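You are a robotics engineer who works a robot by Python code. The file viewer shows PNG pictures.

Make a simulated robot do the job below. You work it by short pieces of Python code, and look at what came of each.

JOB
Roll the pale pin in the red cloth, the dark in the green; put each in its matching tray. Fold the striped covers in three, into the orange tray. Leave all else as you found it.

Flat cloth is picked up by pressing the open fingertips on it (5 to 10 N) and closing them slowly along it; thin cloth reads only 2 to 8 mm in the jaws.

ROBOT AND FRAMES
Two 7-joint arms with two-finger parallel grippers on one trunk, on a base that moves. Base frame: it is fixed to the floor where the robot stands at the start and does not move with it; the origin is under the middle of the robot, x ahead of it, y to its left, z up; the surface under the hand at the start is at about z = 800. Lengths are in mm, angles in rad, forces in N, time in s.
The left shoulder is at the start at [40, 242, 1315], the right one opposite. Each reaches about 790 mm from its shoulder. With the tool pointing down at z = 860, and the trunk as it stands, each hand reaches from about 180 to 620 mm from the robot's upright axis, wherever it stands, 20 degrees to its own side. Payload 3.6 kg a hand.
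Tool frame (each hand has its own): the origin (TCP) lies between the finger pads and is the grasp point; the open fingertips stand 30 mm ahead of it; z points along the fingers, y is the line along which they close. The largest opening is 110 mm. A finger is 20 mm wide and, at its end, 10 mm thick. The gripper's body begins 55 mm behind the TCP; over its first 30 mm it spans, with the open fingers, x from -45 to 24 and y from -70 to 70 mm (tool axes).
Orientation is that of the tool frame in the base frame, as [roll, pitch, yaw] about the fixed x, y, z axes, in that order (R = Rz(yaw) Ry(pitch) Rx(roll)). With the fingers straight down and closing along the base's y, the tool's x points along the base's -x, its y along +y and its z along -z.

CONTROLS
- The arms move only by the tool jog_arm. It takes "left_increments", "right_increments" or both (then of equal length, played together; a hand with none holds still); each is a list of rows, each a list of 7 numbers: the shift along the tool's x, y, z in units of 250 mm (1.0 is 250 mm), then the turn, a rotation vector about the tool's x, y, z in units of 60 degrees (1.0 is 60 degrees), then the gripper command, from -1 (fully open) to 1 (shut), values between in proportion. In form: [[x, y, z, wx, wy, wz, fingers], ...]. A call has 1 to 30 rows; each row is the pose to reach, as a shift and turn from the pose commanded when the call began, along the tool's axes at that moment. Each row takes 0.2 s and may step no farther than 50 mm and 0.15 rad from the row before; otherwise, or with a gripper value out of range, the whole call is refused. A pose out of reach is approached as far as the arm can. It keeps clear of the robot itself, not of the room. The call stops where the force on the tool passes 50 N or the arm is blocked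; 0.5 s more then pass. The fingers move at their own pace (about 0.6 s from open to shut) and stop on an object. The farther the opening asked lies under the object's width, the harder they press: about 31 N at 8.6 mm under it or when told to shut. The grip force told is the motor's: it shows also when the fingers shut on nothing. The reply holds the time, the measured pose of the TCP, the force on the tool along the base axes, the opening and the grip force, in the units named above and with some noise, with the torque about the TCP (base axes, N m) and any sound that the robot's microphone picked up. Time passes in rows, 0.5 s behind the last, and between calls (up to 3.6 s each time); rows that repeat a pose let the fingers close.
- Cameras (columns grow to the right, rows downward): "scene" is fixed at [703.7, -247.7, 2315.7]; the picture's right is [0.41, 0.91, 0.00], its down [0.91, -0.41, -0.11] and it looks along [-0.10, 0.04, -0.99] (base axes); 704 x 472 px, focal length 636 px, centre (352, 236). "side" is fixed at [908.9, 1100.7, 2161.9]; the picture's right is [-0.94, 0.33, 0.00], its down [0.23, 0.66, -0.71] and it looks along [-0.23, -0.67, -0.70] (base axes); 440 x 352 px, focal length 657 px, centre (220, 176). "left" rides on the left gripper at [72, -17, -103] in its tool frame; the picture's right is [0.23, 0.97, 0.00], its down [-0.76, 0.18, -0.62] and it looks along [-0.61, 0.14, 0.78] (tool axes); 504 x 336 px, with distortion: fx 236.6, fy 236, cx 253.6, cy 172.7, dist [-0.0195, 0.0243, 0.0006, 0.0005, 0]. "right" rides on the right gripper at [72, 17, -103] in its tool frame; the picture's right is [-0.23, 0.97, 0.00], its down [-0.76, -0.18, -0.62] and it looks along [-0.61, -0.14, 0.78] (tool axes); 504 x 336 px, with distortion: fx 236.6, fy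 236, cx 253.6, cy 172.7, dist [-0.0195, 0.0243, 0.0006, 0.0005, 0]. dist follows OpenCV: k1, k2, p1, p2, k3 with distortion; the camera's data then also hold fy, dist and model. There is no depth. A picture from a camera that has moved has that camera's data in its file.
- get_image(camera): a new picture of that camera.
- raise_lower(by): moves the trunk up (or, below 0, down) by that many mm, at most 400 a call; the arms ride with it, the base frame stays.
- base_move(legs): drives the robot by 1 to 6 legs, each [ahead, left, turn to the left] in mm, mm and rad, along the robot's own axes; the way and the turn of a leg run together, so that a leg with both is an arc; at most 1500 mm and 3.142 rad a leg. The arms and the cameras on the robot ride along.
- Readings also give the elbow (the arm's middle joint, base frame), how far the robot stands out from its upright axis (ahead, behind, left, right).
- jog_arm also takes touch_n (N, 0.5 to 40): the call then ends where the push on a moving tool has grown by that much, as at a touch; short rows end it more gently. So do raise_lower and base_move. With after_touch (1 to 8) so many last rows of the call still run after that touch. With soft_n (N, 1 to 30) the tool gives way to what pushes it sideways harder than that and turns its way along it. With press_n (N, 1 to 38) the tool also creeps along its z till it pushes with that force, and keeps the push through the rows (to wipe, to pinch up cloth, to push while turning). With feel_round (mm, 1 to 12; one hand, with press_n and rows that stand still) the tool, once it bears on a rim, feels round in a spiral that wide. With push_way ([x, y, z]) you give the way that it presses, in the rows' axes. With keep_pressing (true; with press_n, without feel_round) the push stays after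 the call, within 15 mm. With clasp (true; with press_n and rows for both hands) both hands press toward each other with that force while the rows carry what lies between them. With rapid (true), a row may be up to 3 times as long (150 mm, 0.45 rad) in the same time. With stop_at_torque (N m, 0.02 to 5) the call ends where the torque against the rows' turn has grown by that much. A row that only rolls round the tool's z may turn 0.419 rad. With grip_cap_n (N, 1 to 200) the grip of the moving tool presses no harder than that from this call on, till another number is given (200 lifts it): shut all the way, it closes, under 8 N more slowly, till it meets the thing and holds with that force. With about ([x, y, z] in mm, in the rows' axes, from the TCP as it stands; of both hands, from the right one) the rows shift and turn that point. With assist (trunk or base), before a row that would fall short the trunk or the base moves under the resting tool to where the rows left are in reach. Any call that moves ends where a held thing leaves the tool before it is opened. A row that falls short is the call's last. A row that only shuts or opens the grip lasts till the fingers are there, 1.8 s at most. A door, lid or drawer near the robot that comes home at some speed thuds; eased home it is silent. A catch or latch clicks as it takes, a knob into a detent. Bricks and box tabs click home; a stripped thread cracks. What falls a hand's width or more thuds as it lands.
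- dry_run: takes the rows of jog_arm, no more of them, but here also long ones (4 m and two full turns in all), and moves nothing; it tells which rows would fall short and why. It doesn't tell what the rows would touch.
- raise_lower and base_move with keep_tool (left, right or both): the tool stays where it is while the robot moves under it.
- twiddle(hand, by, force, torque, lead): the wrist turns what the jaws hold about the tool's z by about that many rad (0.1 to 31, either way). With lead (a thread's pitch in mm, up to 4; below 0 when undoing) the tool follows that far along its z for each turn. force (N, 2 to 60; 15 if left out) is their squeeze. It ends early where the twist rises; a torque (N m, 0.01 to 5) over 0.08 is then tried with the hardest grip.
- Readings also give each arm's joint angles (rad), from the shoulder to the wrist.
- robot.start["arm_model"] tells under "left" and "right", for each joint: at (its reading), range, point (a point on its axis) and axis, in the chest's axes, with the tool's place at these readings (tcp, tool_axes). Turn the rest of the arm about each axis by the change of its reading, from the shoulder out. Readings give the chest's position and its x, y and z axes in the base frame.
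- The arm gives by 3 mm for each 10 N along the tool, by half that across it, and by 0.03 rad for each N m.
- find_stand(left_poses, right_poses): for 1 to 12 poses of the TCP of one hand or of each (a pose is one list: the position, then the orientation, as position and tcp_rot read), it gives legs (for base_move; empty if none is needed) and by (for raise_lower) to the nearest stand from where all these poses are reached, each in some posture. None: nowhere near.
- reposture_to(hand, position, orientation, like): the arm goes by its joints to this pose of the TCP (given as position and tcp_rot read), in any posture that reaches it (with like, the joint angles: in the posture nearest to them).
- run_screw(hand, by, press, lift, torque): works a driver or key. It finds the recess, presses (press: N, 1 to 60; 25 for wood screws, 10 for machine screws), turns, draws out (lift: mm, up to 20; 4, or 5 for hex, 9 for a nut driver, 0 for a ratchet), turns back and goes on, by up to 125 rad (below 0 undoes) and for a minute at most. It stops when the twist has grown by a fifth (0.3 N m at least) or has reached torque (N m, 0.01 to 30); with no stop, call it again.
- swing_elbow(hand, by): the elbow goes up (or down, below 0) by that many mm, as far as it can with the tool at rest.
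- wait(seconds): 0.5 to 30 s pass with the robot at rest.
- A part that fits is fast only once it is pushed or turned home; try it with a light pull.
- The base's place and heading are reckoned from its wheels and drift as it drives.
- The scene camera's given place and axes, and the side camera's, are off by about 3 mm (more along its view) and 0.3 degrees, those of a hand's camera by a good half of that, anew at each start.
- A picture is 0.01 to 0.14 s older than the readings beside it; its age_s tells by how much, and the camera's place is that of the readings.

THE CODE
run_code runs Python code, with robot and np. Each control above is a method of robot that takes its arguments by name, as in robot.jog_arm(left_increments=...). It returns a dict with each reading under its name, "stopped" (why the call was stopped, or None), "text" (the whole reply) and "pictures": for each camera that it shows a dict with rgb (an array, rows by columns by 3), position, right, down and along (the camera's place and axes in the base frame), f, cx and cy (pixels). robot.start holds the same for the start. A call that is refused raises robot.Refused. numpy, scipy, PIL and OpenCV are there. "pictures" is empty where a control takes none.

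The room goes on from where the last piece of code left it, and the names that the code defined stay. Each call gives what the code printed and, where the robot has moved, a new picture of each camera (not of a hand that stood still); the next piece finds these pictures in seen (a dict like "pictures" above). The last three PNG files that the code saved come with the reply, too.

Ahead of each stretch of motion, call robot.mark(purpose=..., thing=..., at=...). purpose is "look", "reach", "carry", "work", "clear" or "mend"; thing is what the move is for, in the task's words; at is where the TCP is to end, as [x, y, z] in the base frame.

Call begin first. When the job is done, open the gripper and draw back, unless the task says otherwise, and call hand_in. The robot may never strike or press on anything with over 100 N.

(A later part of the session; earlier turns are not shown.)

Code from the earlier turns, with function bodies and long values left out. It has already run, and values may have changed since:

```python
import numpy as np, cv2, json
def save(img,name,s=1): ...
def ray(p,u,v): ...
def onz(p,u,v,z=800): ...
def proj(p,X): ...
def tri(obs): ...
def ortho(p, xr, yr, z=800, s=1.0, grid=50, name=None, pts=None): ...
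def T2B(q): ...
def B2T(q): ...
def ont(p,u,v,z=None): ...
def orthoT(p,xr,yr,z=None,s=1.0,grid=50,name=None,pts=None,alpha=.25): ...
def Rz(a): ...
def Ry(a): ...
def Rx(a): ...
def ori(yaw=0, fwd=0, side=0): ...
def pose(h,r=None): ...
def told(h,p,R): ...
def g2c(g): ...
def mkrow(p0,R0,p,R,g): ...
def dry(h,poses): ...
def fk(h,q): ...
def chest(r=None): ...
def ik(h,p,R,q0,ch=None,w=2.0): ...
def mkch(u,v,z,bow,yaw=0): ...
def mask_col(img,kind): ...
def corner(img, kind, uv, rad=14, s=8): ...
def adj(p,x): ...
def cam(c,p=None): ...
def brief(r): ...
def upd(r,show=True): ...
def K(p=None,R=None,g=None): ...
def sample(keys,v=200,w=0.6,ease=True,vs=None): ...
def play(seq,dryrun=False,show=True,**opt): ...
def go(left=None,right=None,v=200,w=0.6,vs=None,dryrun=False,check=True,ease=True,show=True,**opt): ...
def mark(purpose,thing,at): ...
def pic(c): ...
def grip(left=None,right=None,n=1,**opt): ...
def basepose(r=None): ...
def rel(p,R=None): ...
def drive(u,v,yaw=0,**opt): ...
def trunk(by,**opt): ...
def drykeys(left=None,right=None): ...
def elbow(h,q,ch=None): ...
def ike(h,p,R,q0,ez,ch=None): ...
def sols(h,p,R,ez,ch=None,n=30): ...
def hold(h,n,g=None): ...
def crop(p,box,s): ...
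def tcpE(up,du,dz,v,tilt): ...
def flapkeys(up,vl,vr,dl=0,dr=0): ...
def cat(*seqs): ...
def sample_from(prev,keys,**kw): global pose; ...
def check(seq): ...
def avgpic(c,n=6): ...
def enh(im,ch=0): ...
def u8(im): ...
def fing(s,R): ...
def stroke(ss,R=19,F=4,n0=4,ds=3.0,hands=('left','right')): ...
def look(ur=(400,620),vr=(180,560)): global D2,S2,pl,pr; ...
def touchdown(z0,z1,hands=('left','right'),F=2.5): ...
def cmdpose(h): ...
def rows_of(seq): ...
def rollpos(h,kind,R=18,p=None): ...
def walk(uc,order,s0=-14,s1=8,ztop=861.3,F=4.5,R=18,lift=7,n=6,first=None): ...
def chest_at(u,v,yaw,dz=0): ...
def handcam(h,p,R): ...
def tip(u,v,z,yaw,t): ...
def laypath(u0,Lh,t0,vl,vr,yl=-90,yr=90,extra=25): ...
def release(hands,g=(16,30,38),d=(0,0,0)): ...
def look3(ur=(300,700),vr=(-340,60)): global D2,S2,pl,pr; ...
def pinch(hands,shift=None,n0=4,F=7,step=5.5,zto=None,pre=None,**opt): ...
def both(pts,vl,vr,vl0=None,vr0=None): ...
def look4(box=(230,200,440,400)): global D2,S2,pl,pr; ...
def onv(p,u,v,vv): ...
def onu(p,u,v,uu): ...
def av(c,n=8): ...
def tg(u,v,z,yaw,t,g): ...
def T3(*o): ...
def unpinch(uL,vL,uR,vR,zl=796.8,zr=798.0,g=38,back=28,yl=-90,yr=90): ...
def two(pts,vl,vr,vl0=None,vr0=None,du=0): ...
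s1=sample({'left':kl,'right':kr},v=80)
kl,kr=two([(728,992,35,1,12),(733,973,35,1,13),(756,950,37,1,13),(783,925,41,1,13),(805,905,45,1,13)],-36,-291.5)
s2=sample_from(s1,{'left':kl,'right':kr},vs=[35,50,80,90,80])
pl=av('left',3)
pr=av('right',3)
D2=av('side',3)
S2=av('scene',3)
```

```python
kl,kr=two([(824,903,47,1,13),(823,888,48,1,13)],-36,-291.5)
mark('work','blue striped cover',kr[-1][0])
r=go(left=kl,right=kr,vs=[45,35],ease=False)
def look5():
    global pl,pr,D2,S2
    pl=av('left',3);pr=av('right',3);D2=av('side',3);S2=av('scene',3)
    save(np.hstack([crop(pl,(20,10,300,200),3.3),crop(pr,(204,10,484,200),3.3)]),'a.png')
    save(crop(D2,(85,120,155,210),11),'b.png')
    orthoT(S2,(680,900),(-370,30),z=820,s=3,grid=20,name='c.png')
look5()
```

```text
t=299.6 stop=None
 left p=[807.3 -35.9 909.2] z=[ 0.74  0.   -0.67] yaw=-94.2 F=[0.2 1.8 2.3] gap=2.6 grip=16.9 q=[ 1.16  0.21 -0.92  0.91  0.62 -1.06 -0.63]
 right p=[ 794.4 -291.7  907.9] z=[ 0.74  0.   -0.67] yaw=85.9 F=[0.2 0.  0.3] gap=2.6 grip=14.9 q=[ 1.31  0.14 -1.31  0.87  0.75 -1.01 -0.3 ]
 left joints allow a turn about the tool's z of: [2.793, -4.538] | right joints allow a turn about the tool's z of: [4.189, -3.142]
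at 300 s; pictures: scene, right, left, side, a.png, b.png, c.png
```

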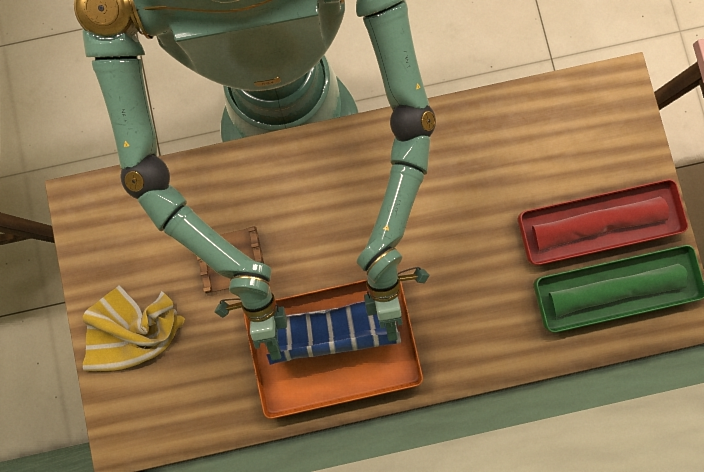

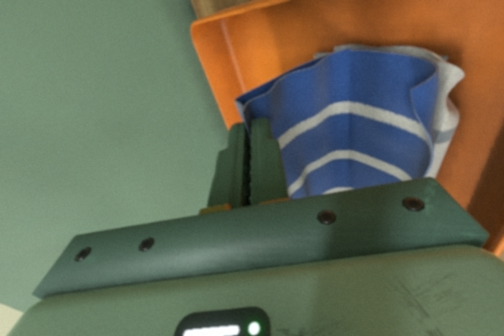

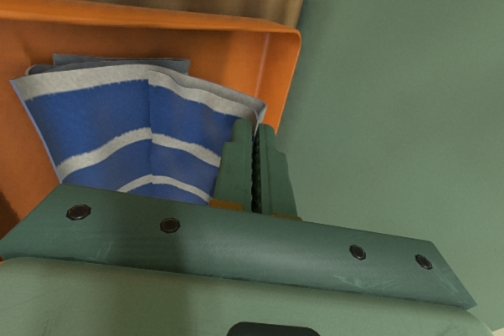

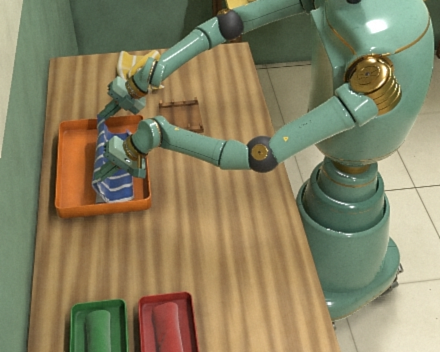

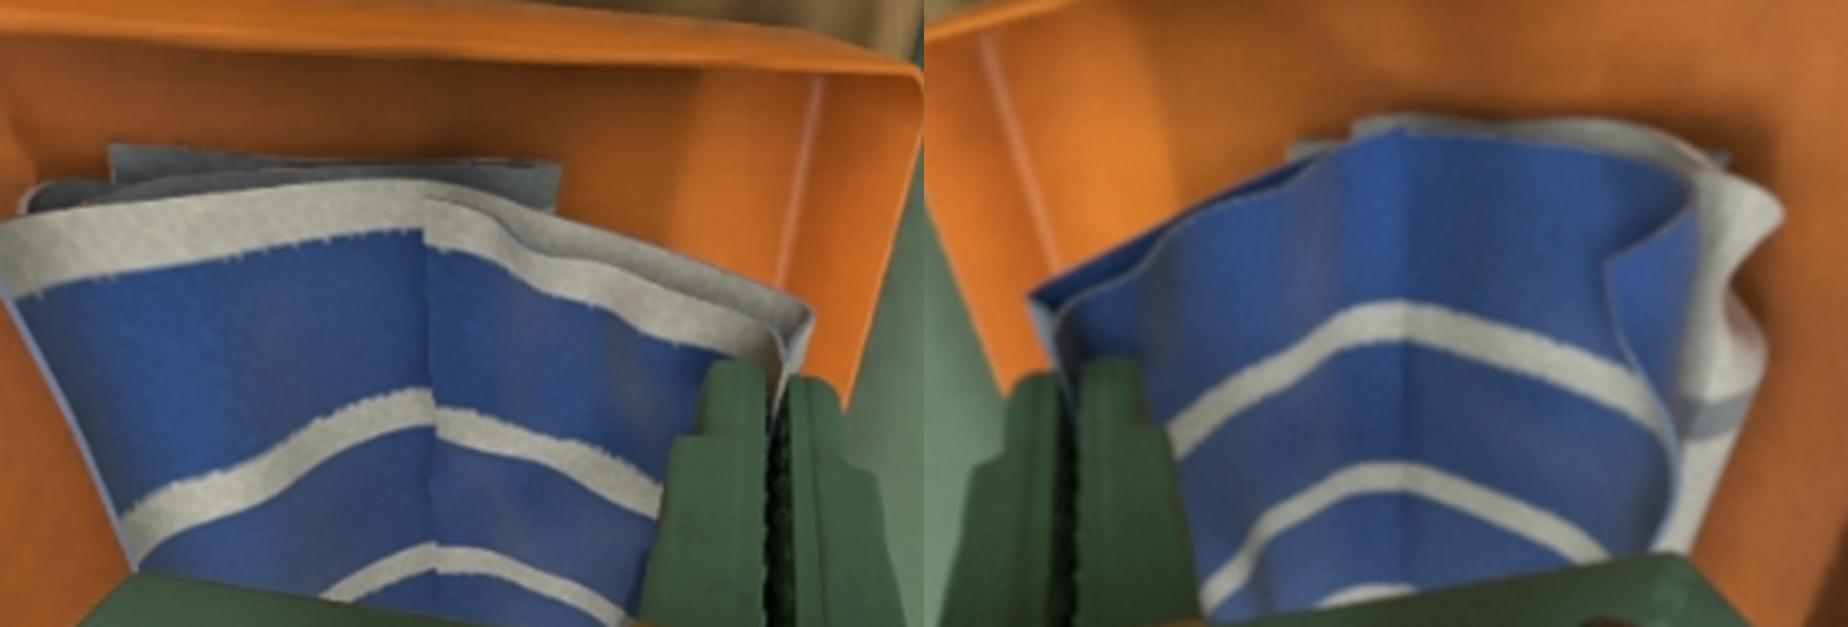

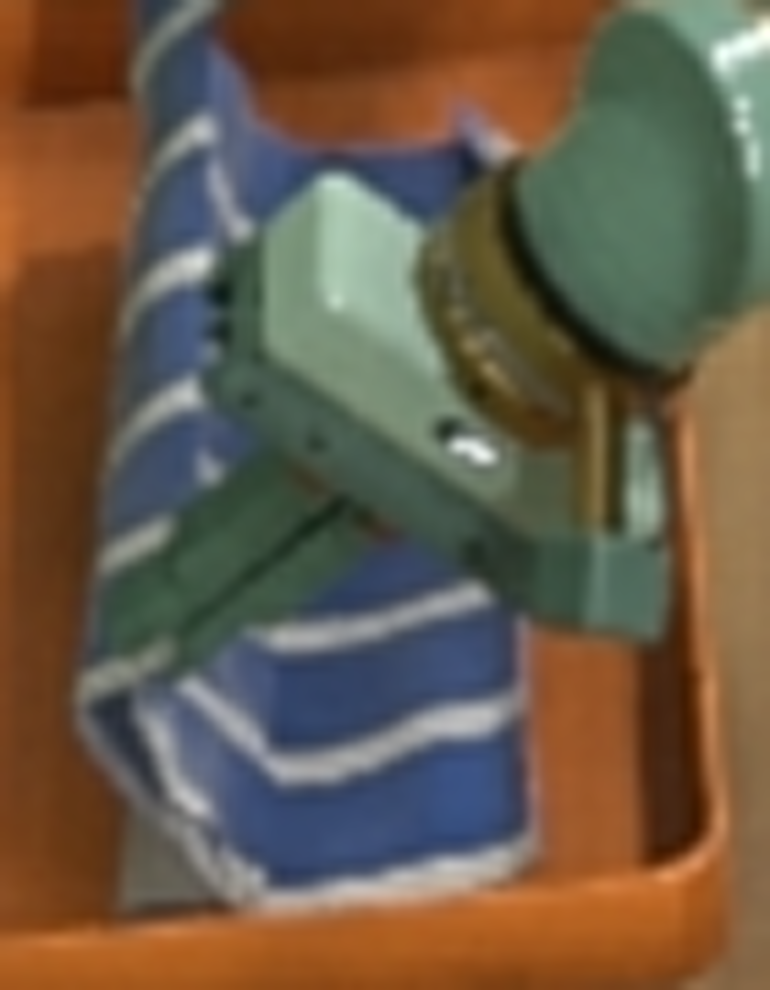

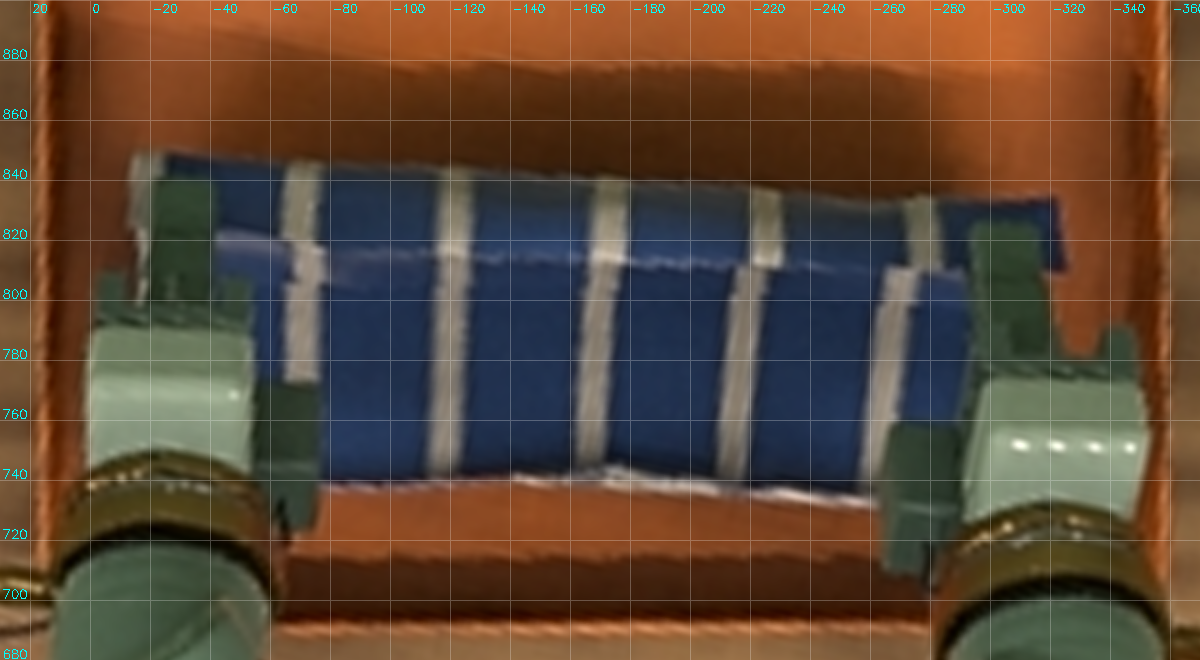

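```python
L=lambda x,y:(20+x/3.3,10+y/3.3)
Rr=lambda x,y:(204+(x-924)/3.3,10+y/3.3)
for z in (810,816):
    print(z,'flap edge L',[np.round(ont(pl,*L(x,y),z),0) for x,y in((425,200),(436,410),(436,555))],'R',[np.round(ont(pr,*Rr(x,y),z),0) for x,y in((1400,130),(1402,320),(1400,475))])
print('left flap profile',[np.round(onv(pl,*L(x,y),-22),0) for x,y in((425,200),(490,215),(530,250),(620,265),(700,300),(770,325))])
print('left long profile',[np.round(onv(pl,*L(x,y),-20),0) for x,y in((0,220),(200,200),(425,180),(520,195),(680,255),(812,308))])
print('right flap profile',[np.round(onv(pr,*Rr(x,y),-308),0) for x,y in((1400,130),(1310,160),(1280,188),(1165,225),(1140,265),(1055,310))])
print('right C',[np.round(ont(pr,*Rr(x,y),z),0) for x,y,z in((1608,262,838),(1695,195,822),(1678,480,828))])
print('Ctip', T3((pr,*Rr(1608,262)),(D2,85+465/11,120+100/11)))
```

```text
810 flap edge L [array([805., -20., 810.]), array([803., -69., 810.]), array([ 799., -114.,  810.])] R [array([ 797., -315.,  810.]), array([ 798., -274.,  810.]), array([ 800., -228.,  810.])]
816 flap edge L [array([802., -18., 816.]), array([800., -65., 816.]), array([ 796., -108.,  816.])] R [array([ 793., -317.,  816.]), array([ 794., -277.,  816.]), array([ 796., -233.,  816.])]
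left flap profile [array([807., -22., 805.]), array([815., -22., 817.]), array([812., -22., 836.]), array([824., -22., 849.]), array([827., -22., 869.]), array([832., -22., 883.])]
left long profile [array([740., -20., 805.]), array([768., -20., 802.]), array([811., -20., 799.]), array([825., -20., 813.]), array([836., -20., 853.]), array([842., -20., 884.])]
right flap profile [array([ 810., -308.,  789.]), array([ 821., -308.,  806.]), array([ 818., -308.,  822.]), array([ 833., -308.,  843.]), array([ 823., -308.,  861.]), array([ 826., -308.,  881.])]
right C [array([ 747., -304.,  838.]), array([ 743., -307.,  822.]), array([ 735., -261.,  828.])]
Ctip (array([ 747.2, -301.7,  833.4]), [array([3.7, 0.4]), array([-0.5, -0.2])])
at 300 s; pictures: none, as the robot has not moved
```

```python
kl,kr=two([(825,897,47,1,13),(822,904,46,1,12),(802,899,43,1,11),(784,891,39,1,10)],-36,-291.5)
mark('work','blue striped cover',kr[-1][0])
r=go(left=kl,right=kr,vs=[30,30,50,60],ease=False)
look5()
```

```text
t=301.9 stop=None
 left p=[769.3 -35.4 914.5] z=[ 0.63 -0.   -0.77] yaw=-93.2 F=[0.5 1.6 1.8] gap=2.6 grip=16.7 q=[ 1.12  0.26 -0.86  1.1   0.8  -1.36 -0.57]
 right p=[ 759.8 -291.7  914.1] z=[ 0.63  0.   -0.77] yaw=87.0 F=[ 0.   0.  -0.1] gap=2.6 grip=14.6 q=[ 1.32  0.21 -1.29  1.04  0.97 -1.25 -0.28]
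 left joints allow a turn about the tool's z of: [2.618, -4.363] | right joints allow a turn about the tool's z of: [4.014, -2.793]
at 302 s; pictures: scene, right, left, side, a.png, b.png, c.png
```

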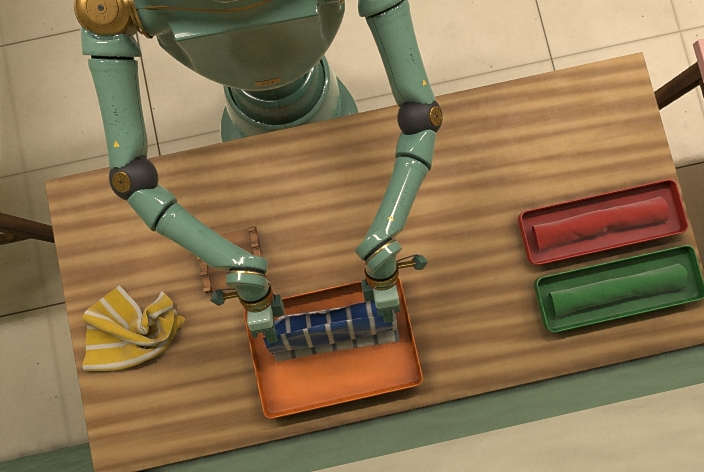

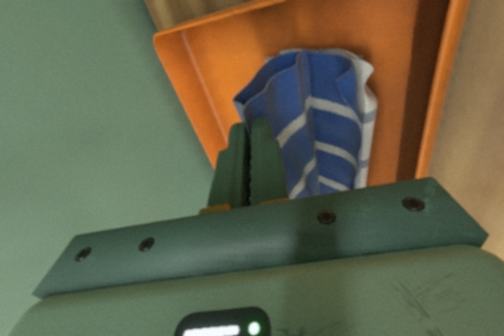

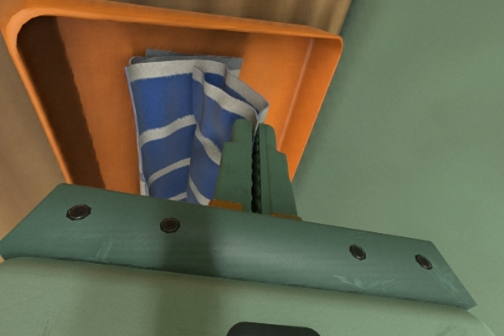

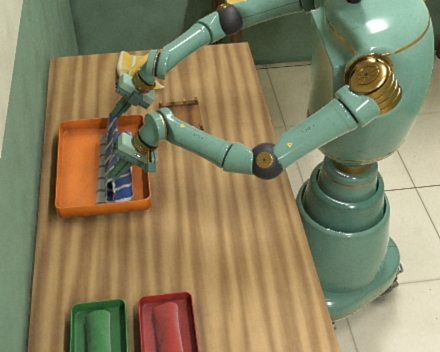

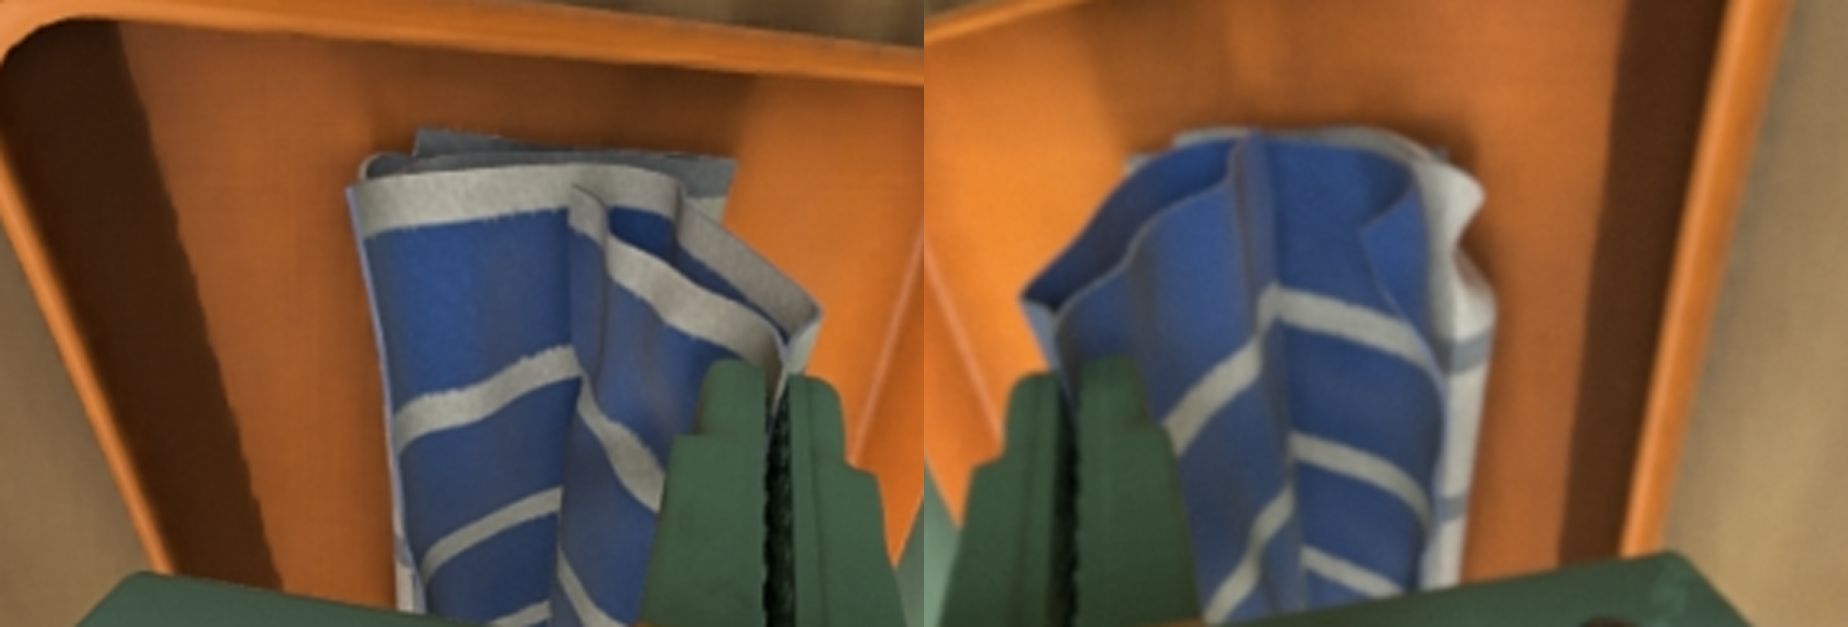

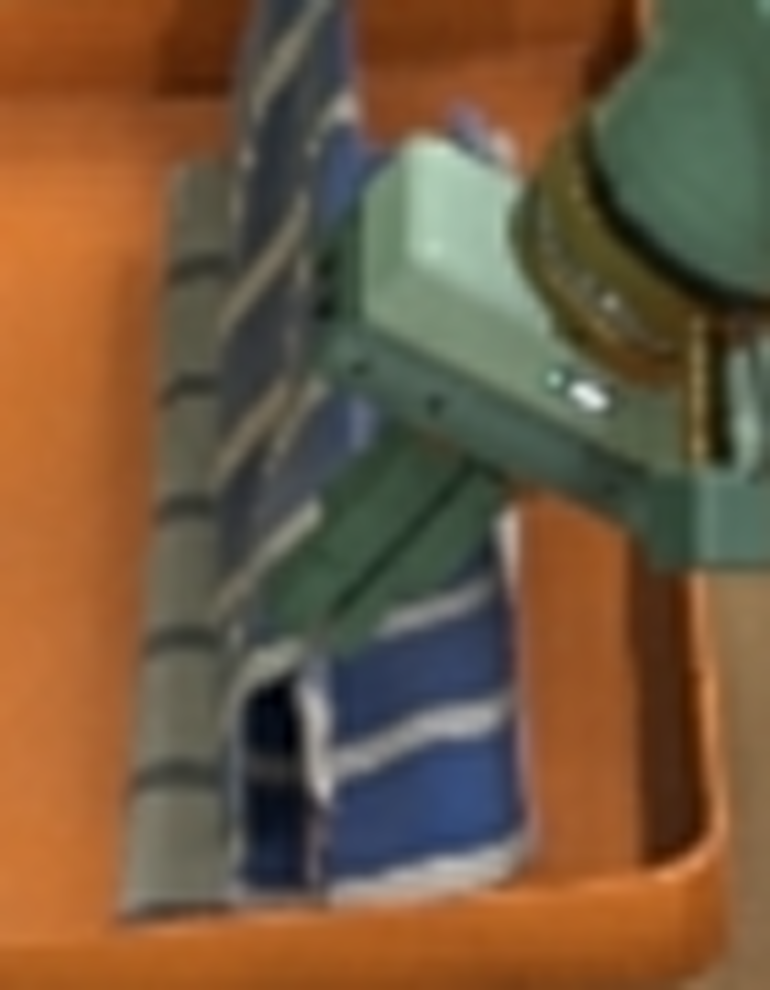

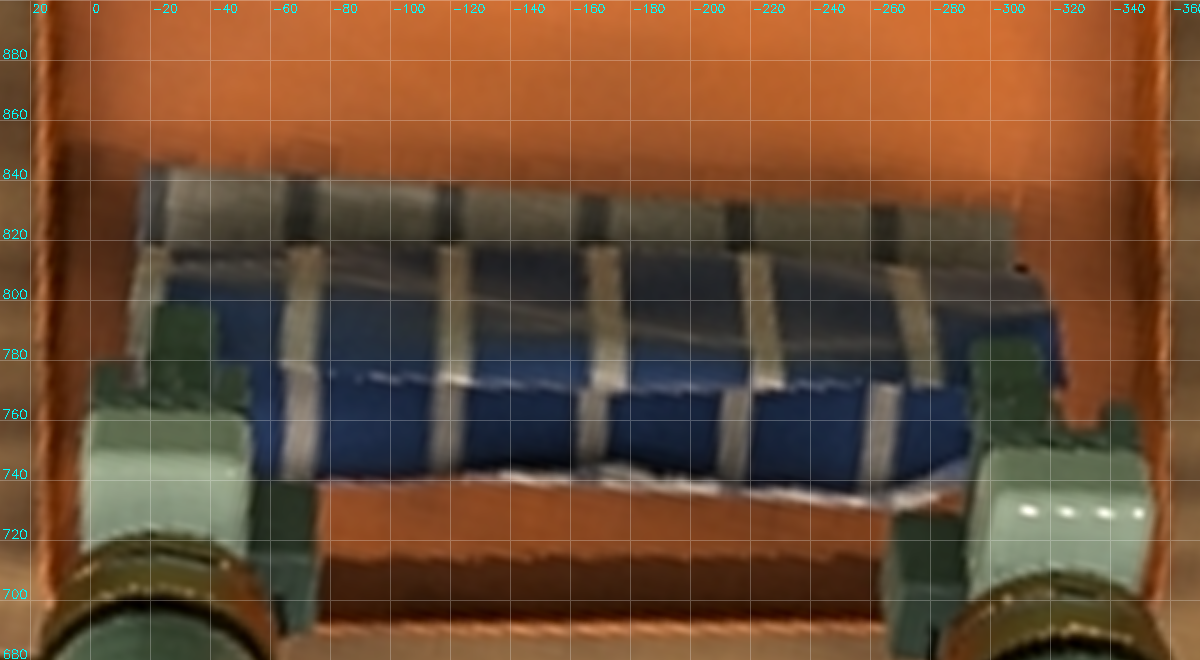

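```python
kl,kr=two([(800,902,43,1,10),(819,904,46,1,11),(810,894,45,1,11),(807,879,45,1,11)],-36,-291.5)
mark('mend','blue striped cover',kr[-1][0])
r=go(left=kl,right=kr,vs=[60,50,30,35],ease=False)
look5()
```

```text
t=304.0 stop=None
 left p=[791.6 -36.2 900.5] z=[ 0.7   0.   -0.71] yaw=-93.4 F=[0.2 1.7 1.9] gap=2.6 grip=17.2 q=[ 1.13  0.22 -0.9   0.98  0.66 -1.15 -0.61]
 right p=[ 780.8 -291.5  900.2] z=[ 0.71 -0.   -0.71] yaw=86.6 F=[-0.1  0.8  0.3] gap=2.6 grip=14.7 q=[ 1.3   0.17 -1.31  0.93  0.81 -1.07 -0.29]
 left joints allow a turn about the tool's z of: [2.793, -4.363] | right joints allow a turn about the tool's z of: [4.189, -2.967]
at 304 s; pictures: scene, right, left, side, a.png, b.png, c.png
```

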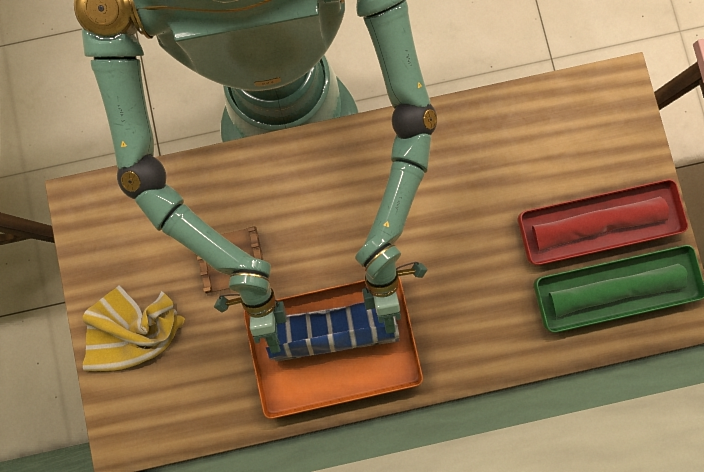

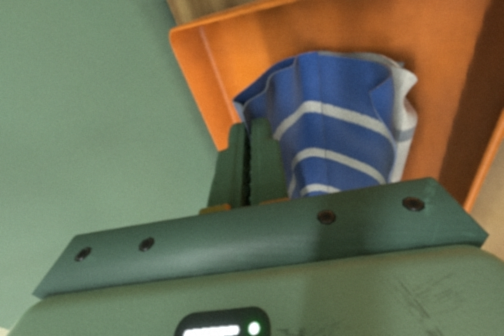

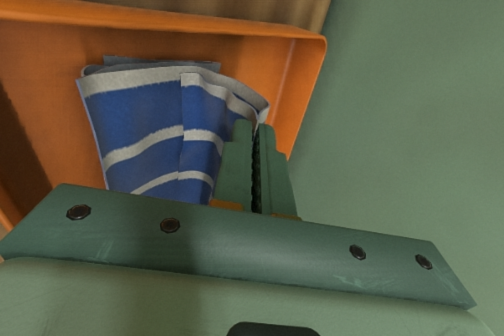

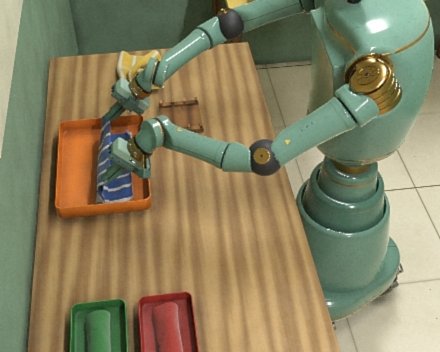

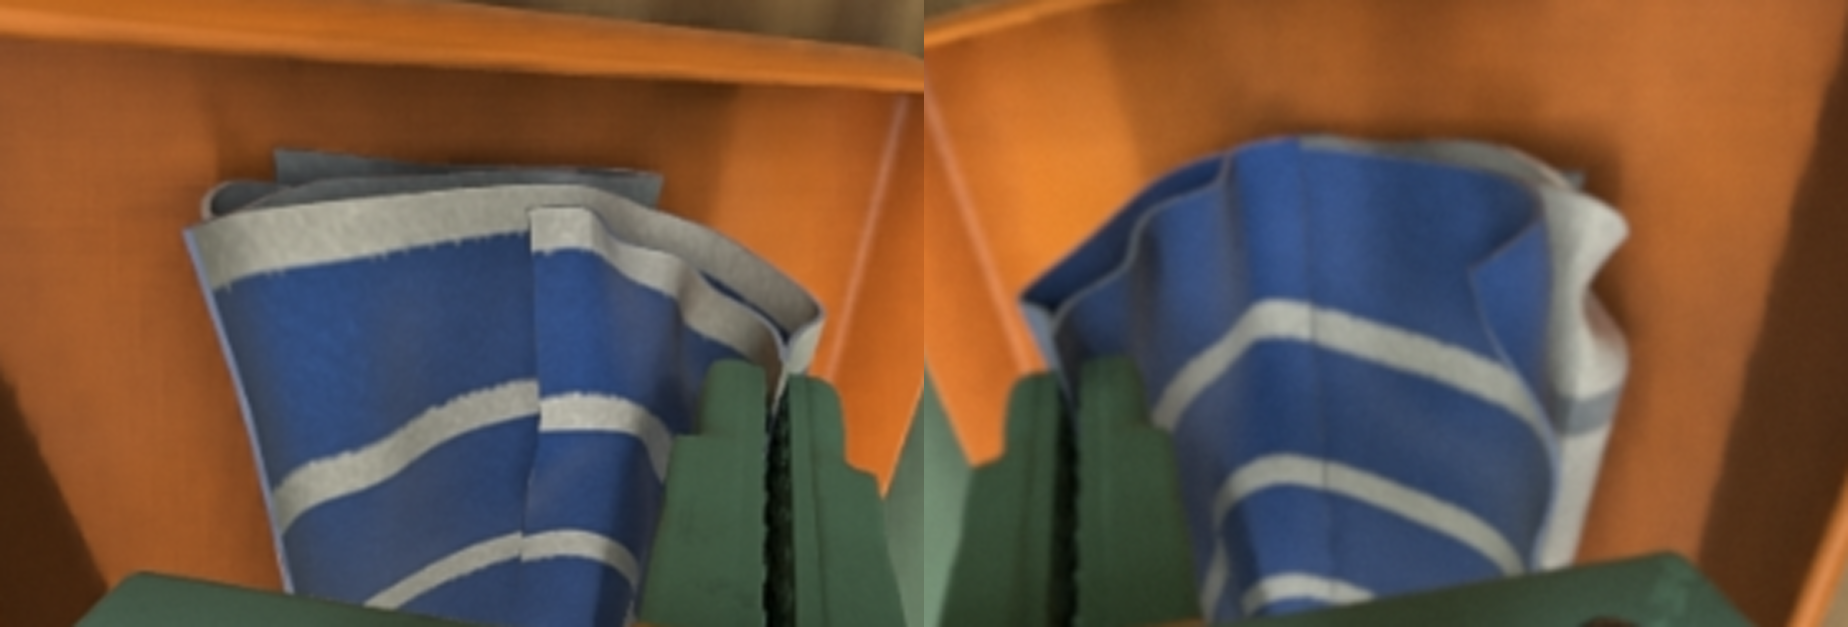

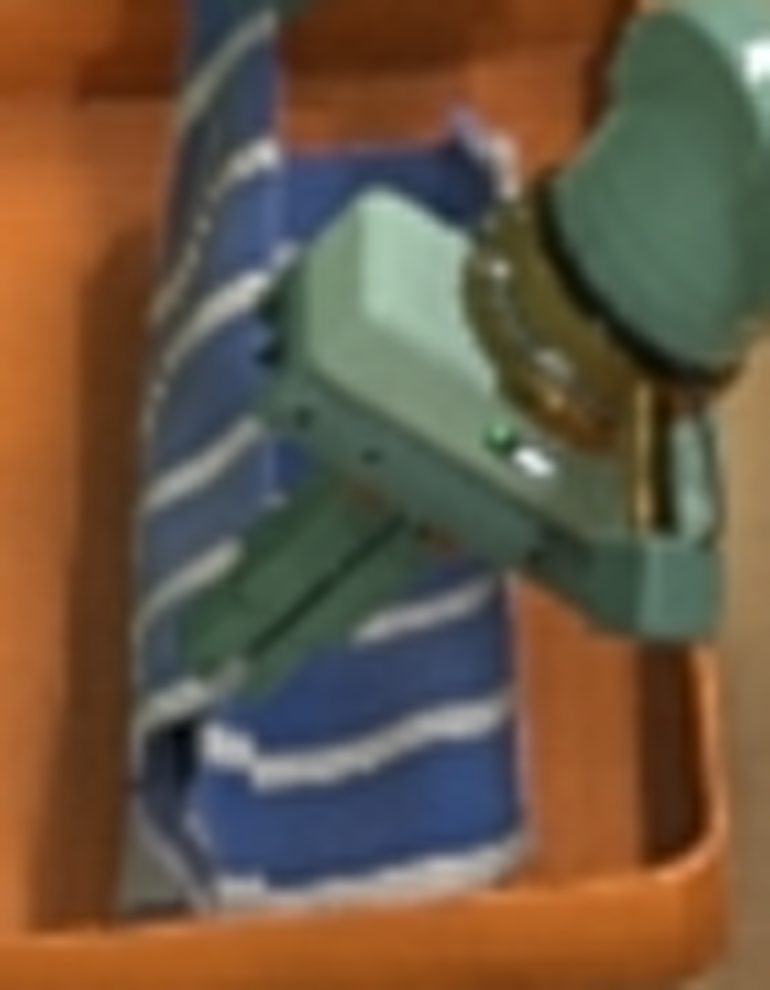

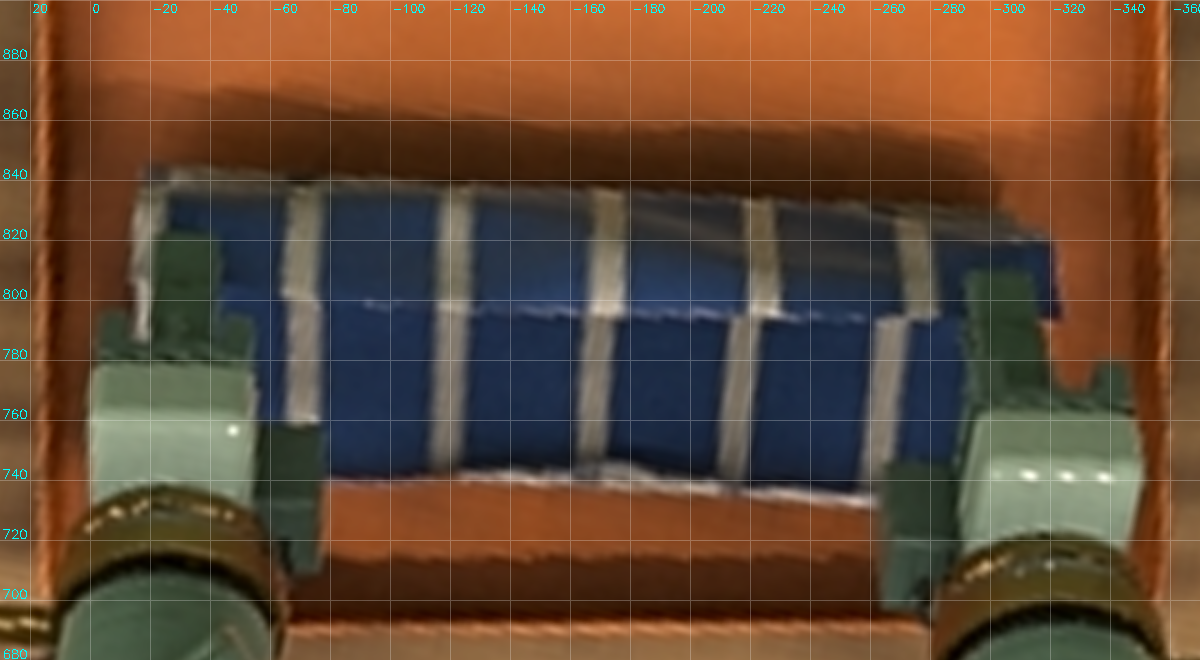

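```python
for z in (810,816):
    print(z,'flap edge L',[np.round(ont(pl,*L(x,y),z),0) for x,y in((530,208),(540,412),(522,548))],'R',[np.round(ont(pr,*Rr(x,y),z),0) for x,y in((1300,138),(1312,320),(1326,472))])
    print(z,'heel L',[np.round(ont(pl,*L(x,y),z),0) for x,y in((590,208),(630,412),(600,548))],'R',[np.round(ont(pr,*Rr(x,y),z),0) for x,y in((1235,150),(1255,320),(1265,472))])
print('left flap profile',[np.round(onv(pl,*L(x,y),-22),0) for x,y in((530,208),(590,208),(612,240),(680,262),(710,295),(770,325))])
print('left long profile',[np.round(onv(pl,*L(x,y),-20),0) for x,y in((185,232),(400,192),(570,184),(700,222),(822,308))])
```

```text
810 flap edge L [array([802., -21., 810.]), array([805., -72., 810.]), array([ 799., -116.,  810.])] R [array([ 795., -317.,  810.]), array([ 797., -276.,  810.]), array([ 797., -230.,  810.])]
810 heel L [array([817., -22., 810.]), array([834., -80., 810.]), array([ 827., -128.,  810.])] R [array([ 812., -315.,  810.]), array([ 814., -274.,  810.]), array([ 819., -224.,  810.])]
816 flap edge L [array([798., -18., 816.]), array([801., -68., 816.]), array([ 796., -110.,  816.])] R [array([ 791., -319.,  816.]), array([ 793., -279.,  816.]), array([ 793., -235.,  816.])]
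816 heel L [array([813., -19., 816.]), array([829., -75., 816.]), array([ 822., -122.,  816.])] R [array([ 807., -317.,  816.]), array([ 809., -277.,  816.]), array([ 814., -229.,  816.])]
left flap profile [array([804., -22., 806.]), array([818., -22., 809.]), array([811., -22., 828.]), array([817., -22., 842.]), array([812., -22., 858.]), array([814., -22., 873.])]
left long profile [array([739., -20., 812.]), array([779., -20., 798.]), array([819., -20., 799.]), array([835., -20., 828.]), array([827., -20., 874.])]
at 304 s; pictures: none, as the robot has not moved
```

```python
kl,kr=two([(788,879,41,1,10),(765,868,34,1,9),(747,850,27,1,9),(737,832,23,1,9)],-36,-291.5)
mark('work','blue striped cover',kr[-1][0])
r=go(left=kl,right=kr,vs=[60,70,70,50])
pl=av('left',3);pr=av('right',3);D2=av('side',3);S2=av('scene',3)
save(np.hstack([crop(pl,(190,60,370,210),5),crop(pr,(134,60,314,210),5)]),'a.png')
save(crop(D2,(85,120,155,210),11),'b.png')
orthoT(S2,(680,900),(-370,30),z=820,s=3,grid=20,name='c.png')
```

```text
t=306.2 stop=None
 left p=[729.7 -35.3 860.1] z=[ 0.39 -0.   -0.92] yaw=-92.0 F=[-0.1  1.1  1. ] gap=2.6 grip=16.3 q=[ 1.1   0.22 -0.85  1.    1.02 -1.55 -0.58]
 right p=[ 720.2 -292.1  859.4] z=[ 0.39  0.   -0.92] yaw=87.5 F=[0.2 0.4 0.3] gap=2.6 grip=14.6 q=[ 1.26  0.16 -1.24  0.93  1.21 -1.42 -0.37]
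 left joints allow a turn about the tool's z of: [2.443, -4.189] | right joints allow a turn about the tool's z of: [4.014, -2.618]
at 306 s; pictures: scene, right, left, side, a.png, b.png, c.png
```

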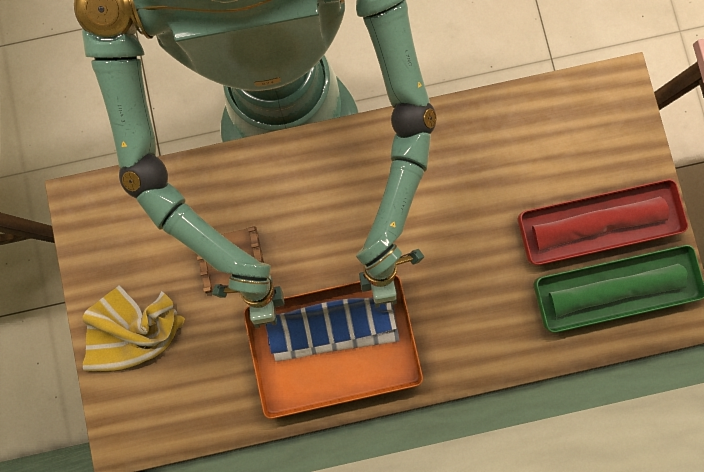

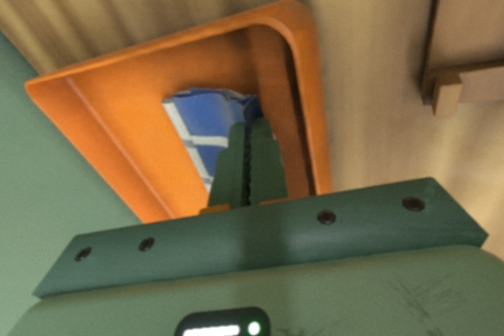

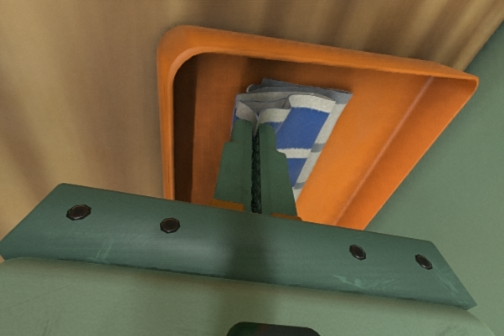

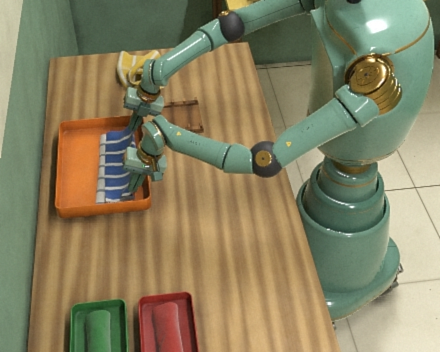

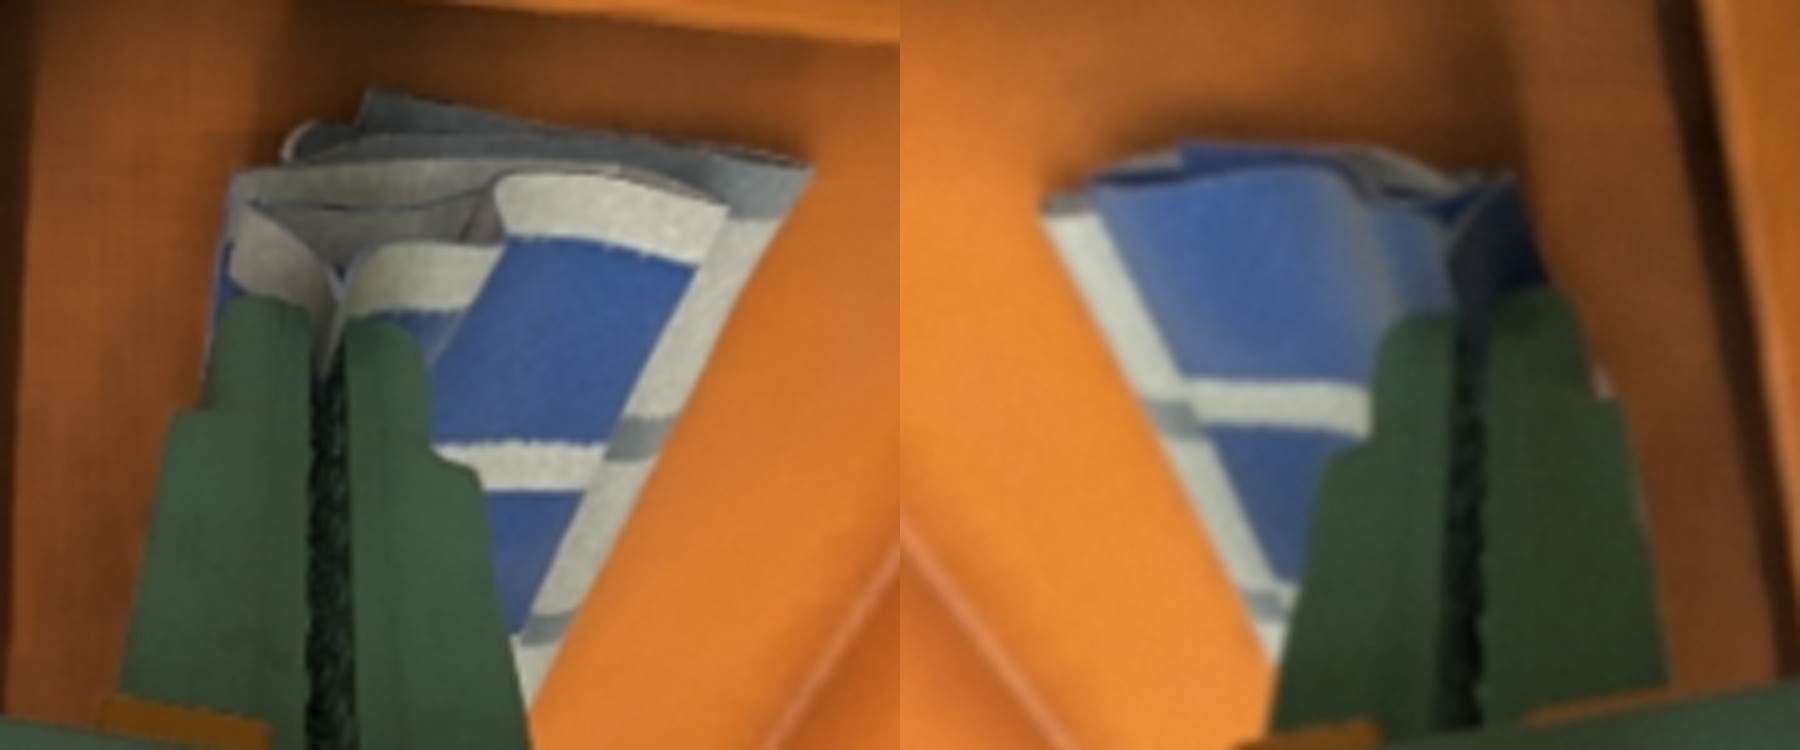

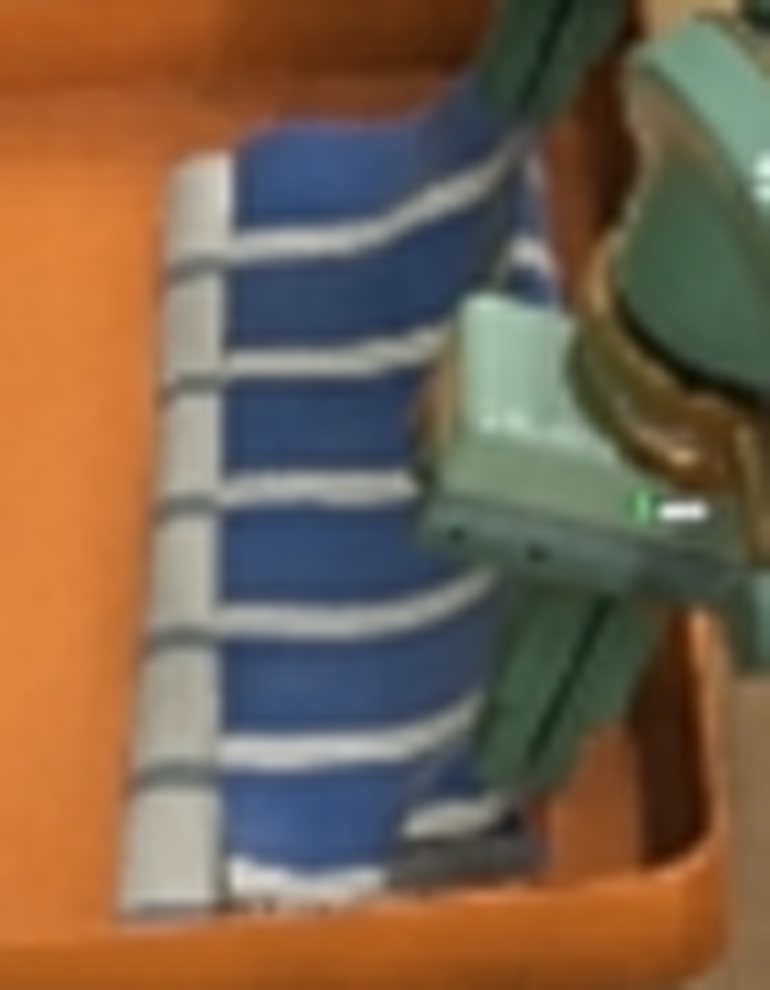

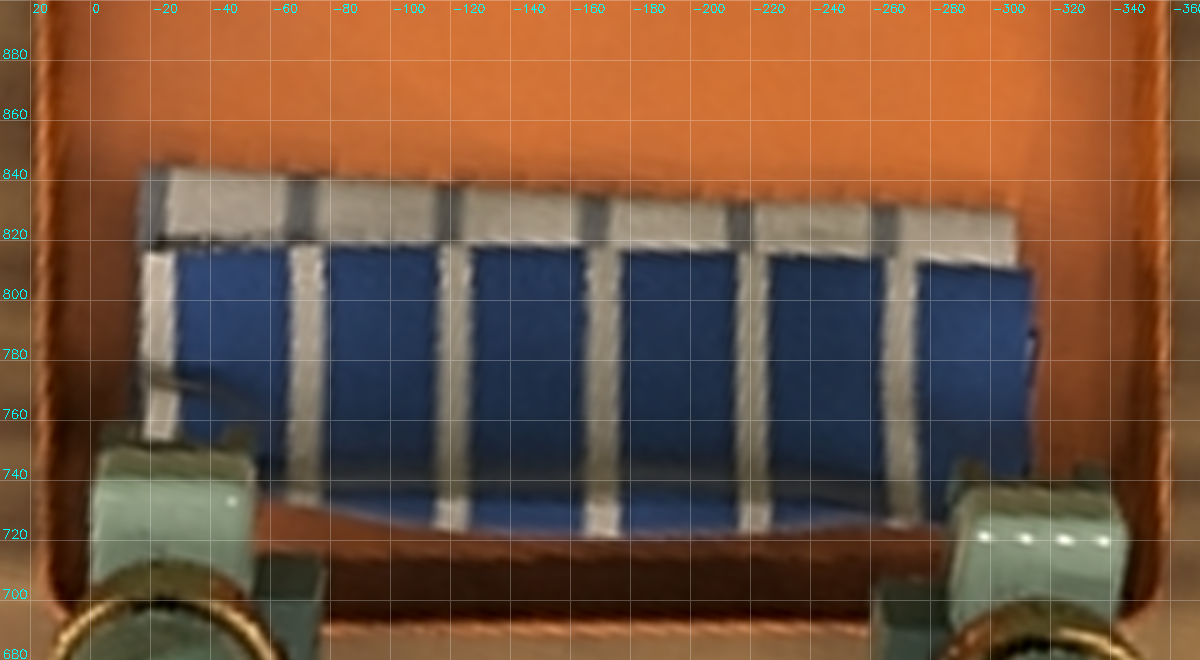

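```python
kl=[tg(742,-35.5,828,-92,23,0),tg(738,-35.5,829,-92,23,14),tg(736,-35.5,830,-92,22,20),tg(732,-35.5,845,-92,18,20),tg(730,-35.5,890,-91,15,20)]
kr=[tg(733,-292,828,88,23,0),tg(731,-292,829,88,22,14),tg(730,-292,830,88,20,18),tg(729,-292,845,88,16,18),tg(727,-292,890,89,14,18)]
mark('clear','blue striped cover',kr[-1][0])
r=go(left=kl,right=kr,vs=[25,12,12,50,120],w=0.45,ease=False)
pl=av('left',3);pr=av('right',3);D2=av('side',3);S2=av('scene',3)
save(np.hstack([crop(pl,(190,40,370,210),5),crop(pr,(134,40,314,210),5)]),'a.png')
save(crop(D2,(85,120,155,210),11),'b.png')
orthoT(S2,(680,900),(-370,30),z=820,s=3,grid=20,name='c.png')
```

```text
t=308.2 stop=None
 left p=[722.8 -35.7 918. ] z=[ 0.26  0.01 -0.97] yaw=-91.2 F=[0.3 0.9 0.7] gap=20.0 grip=0.2 q=[ 1.21  0.19 -0.78  0.98  1.23 -1.88 -0.48]
 right p=[ 720.4 -291.   919.3] z=[ 0.25 -0.   -0.97] yaw=89.0 F=[0.1 0.4 0.1] gap=19.2 grip=0.0 q=[ 1.38  0.1  -1.15  0.82  1.44 -1.7  -0.41]
 left joints allow a turn about the tool's z of: [2.443, -4.014] | right joints allow a turn about the tool's z of: [3.491, -2.443]
at 308 s; pictures: scene, right, left, side, a.png, b.png, c.png
```

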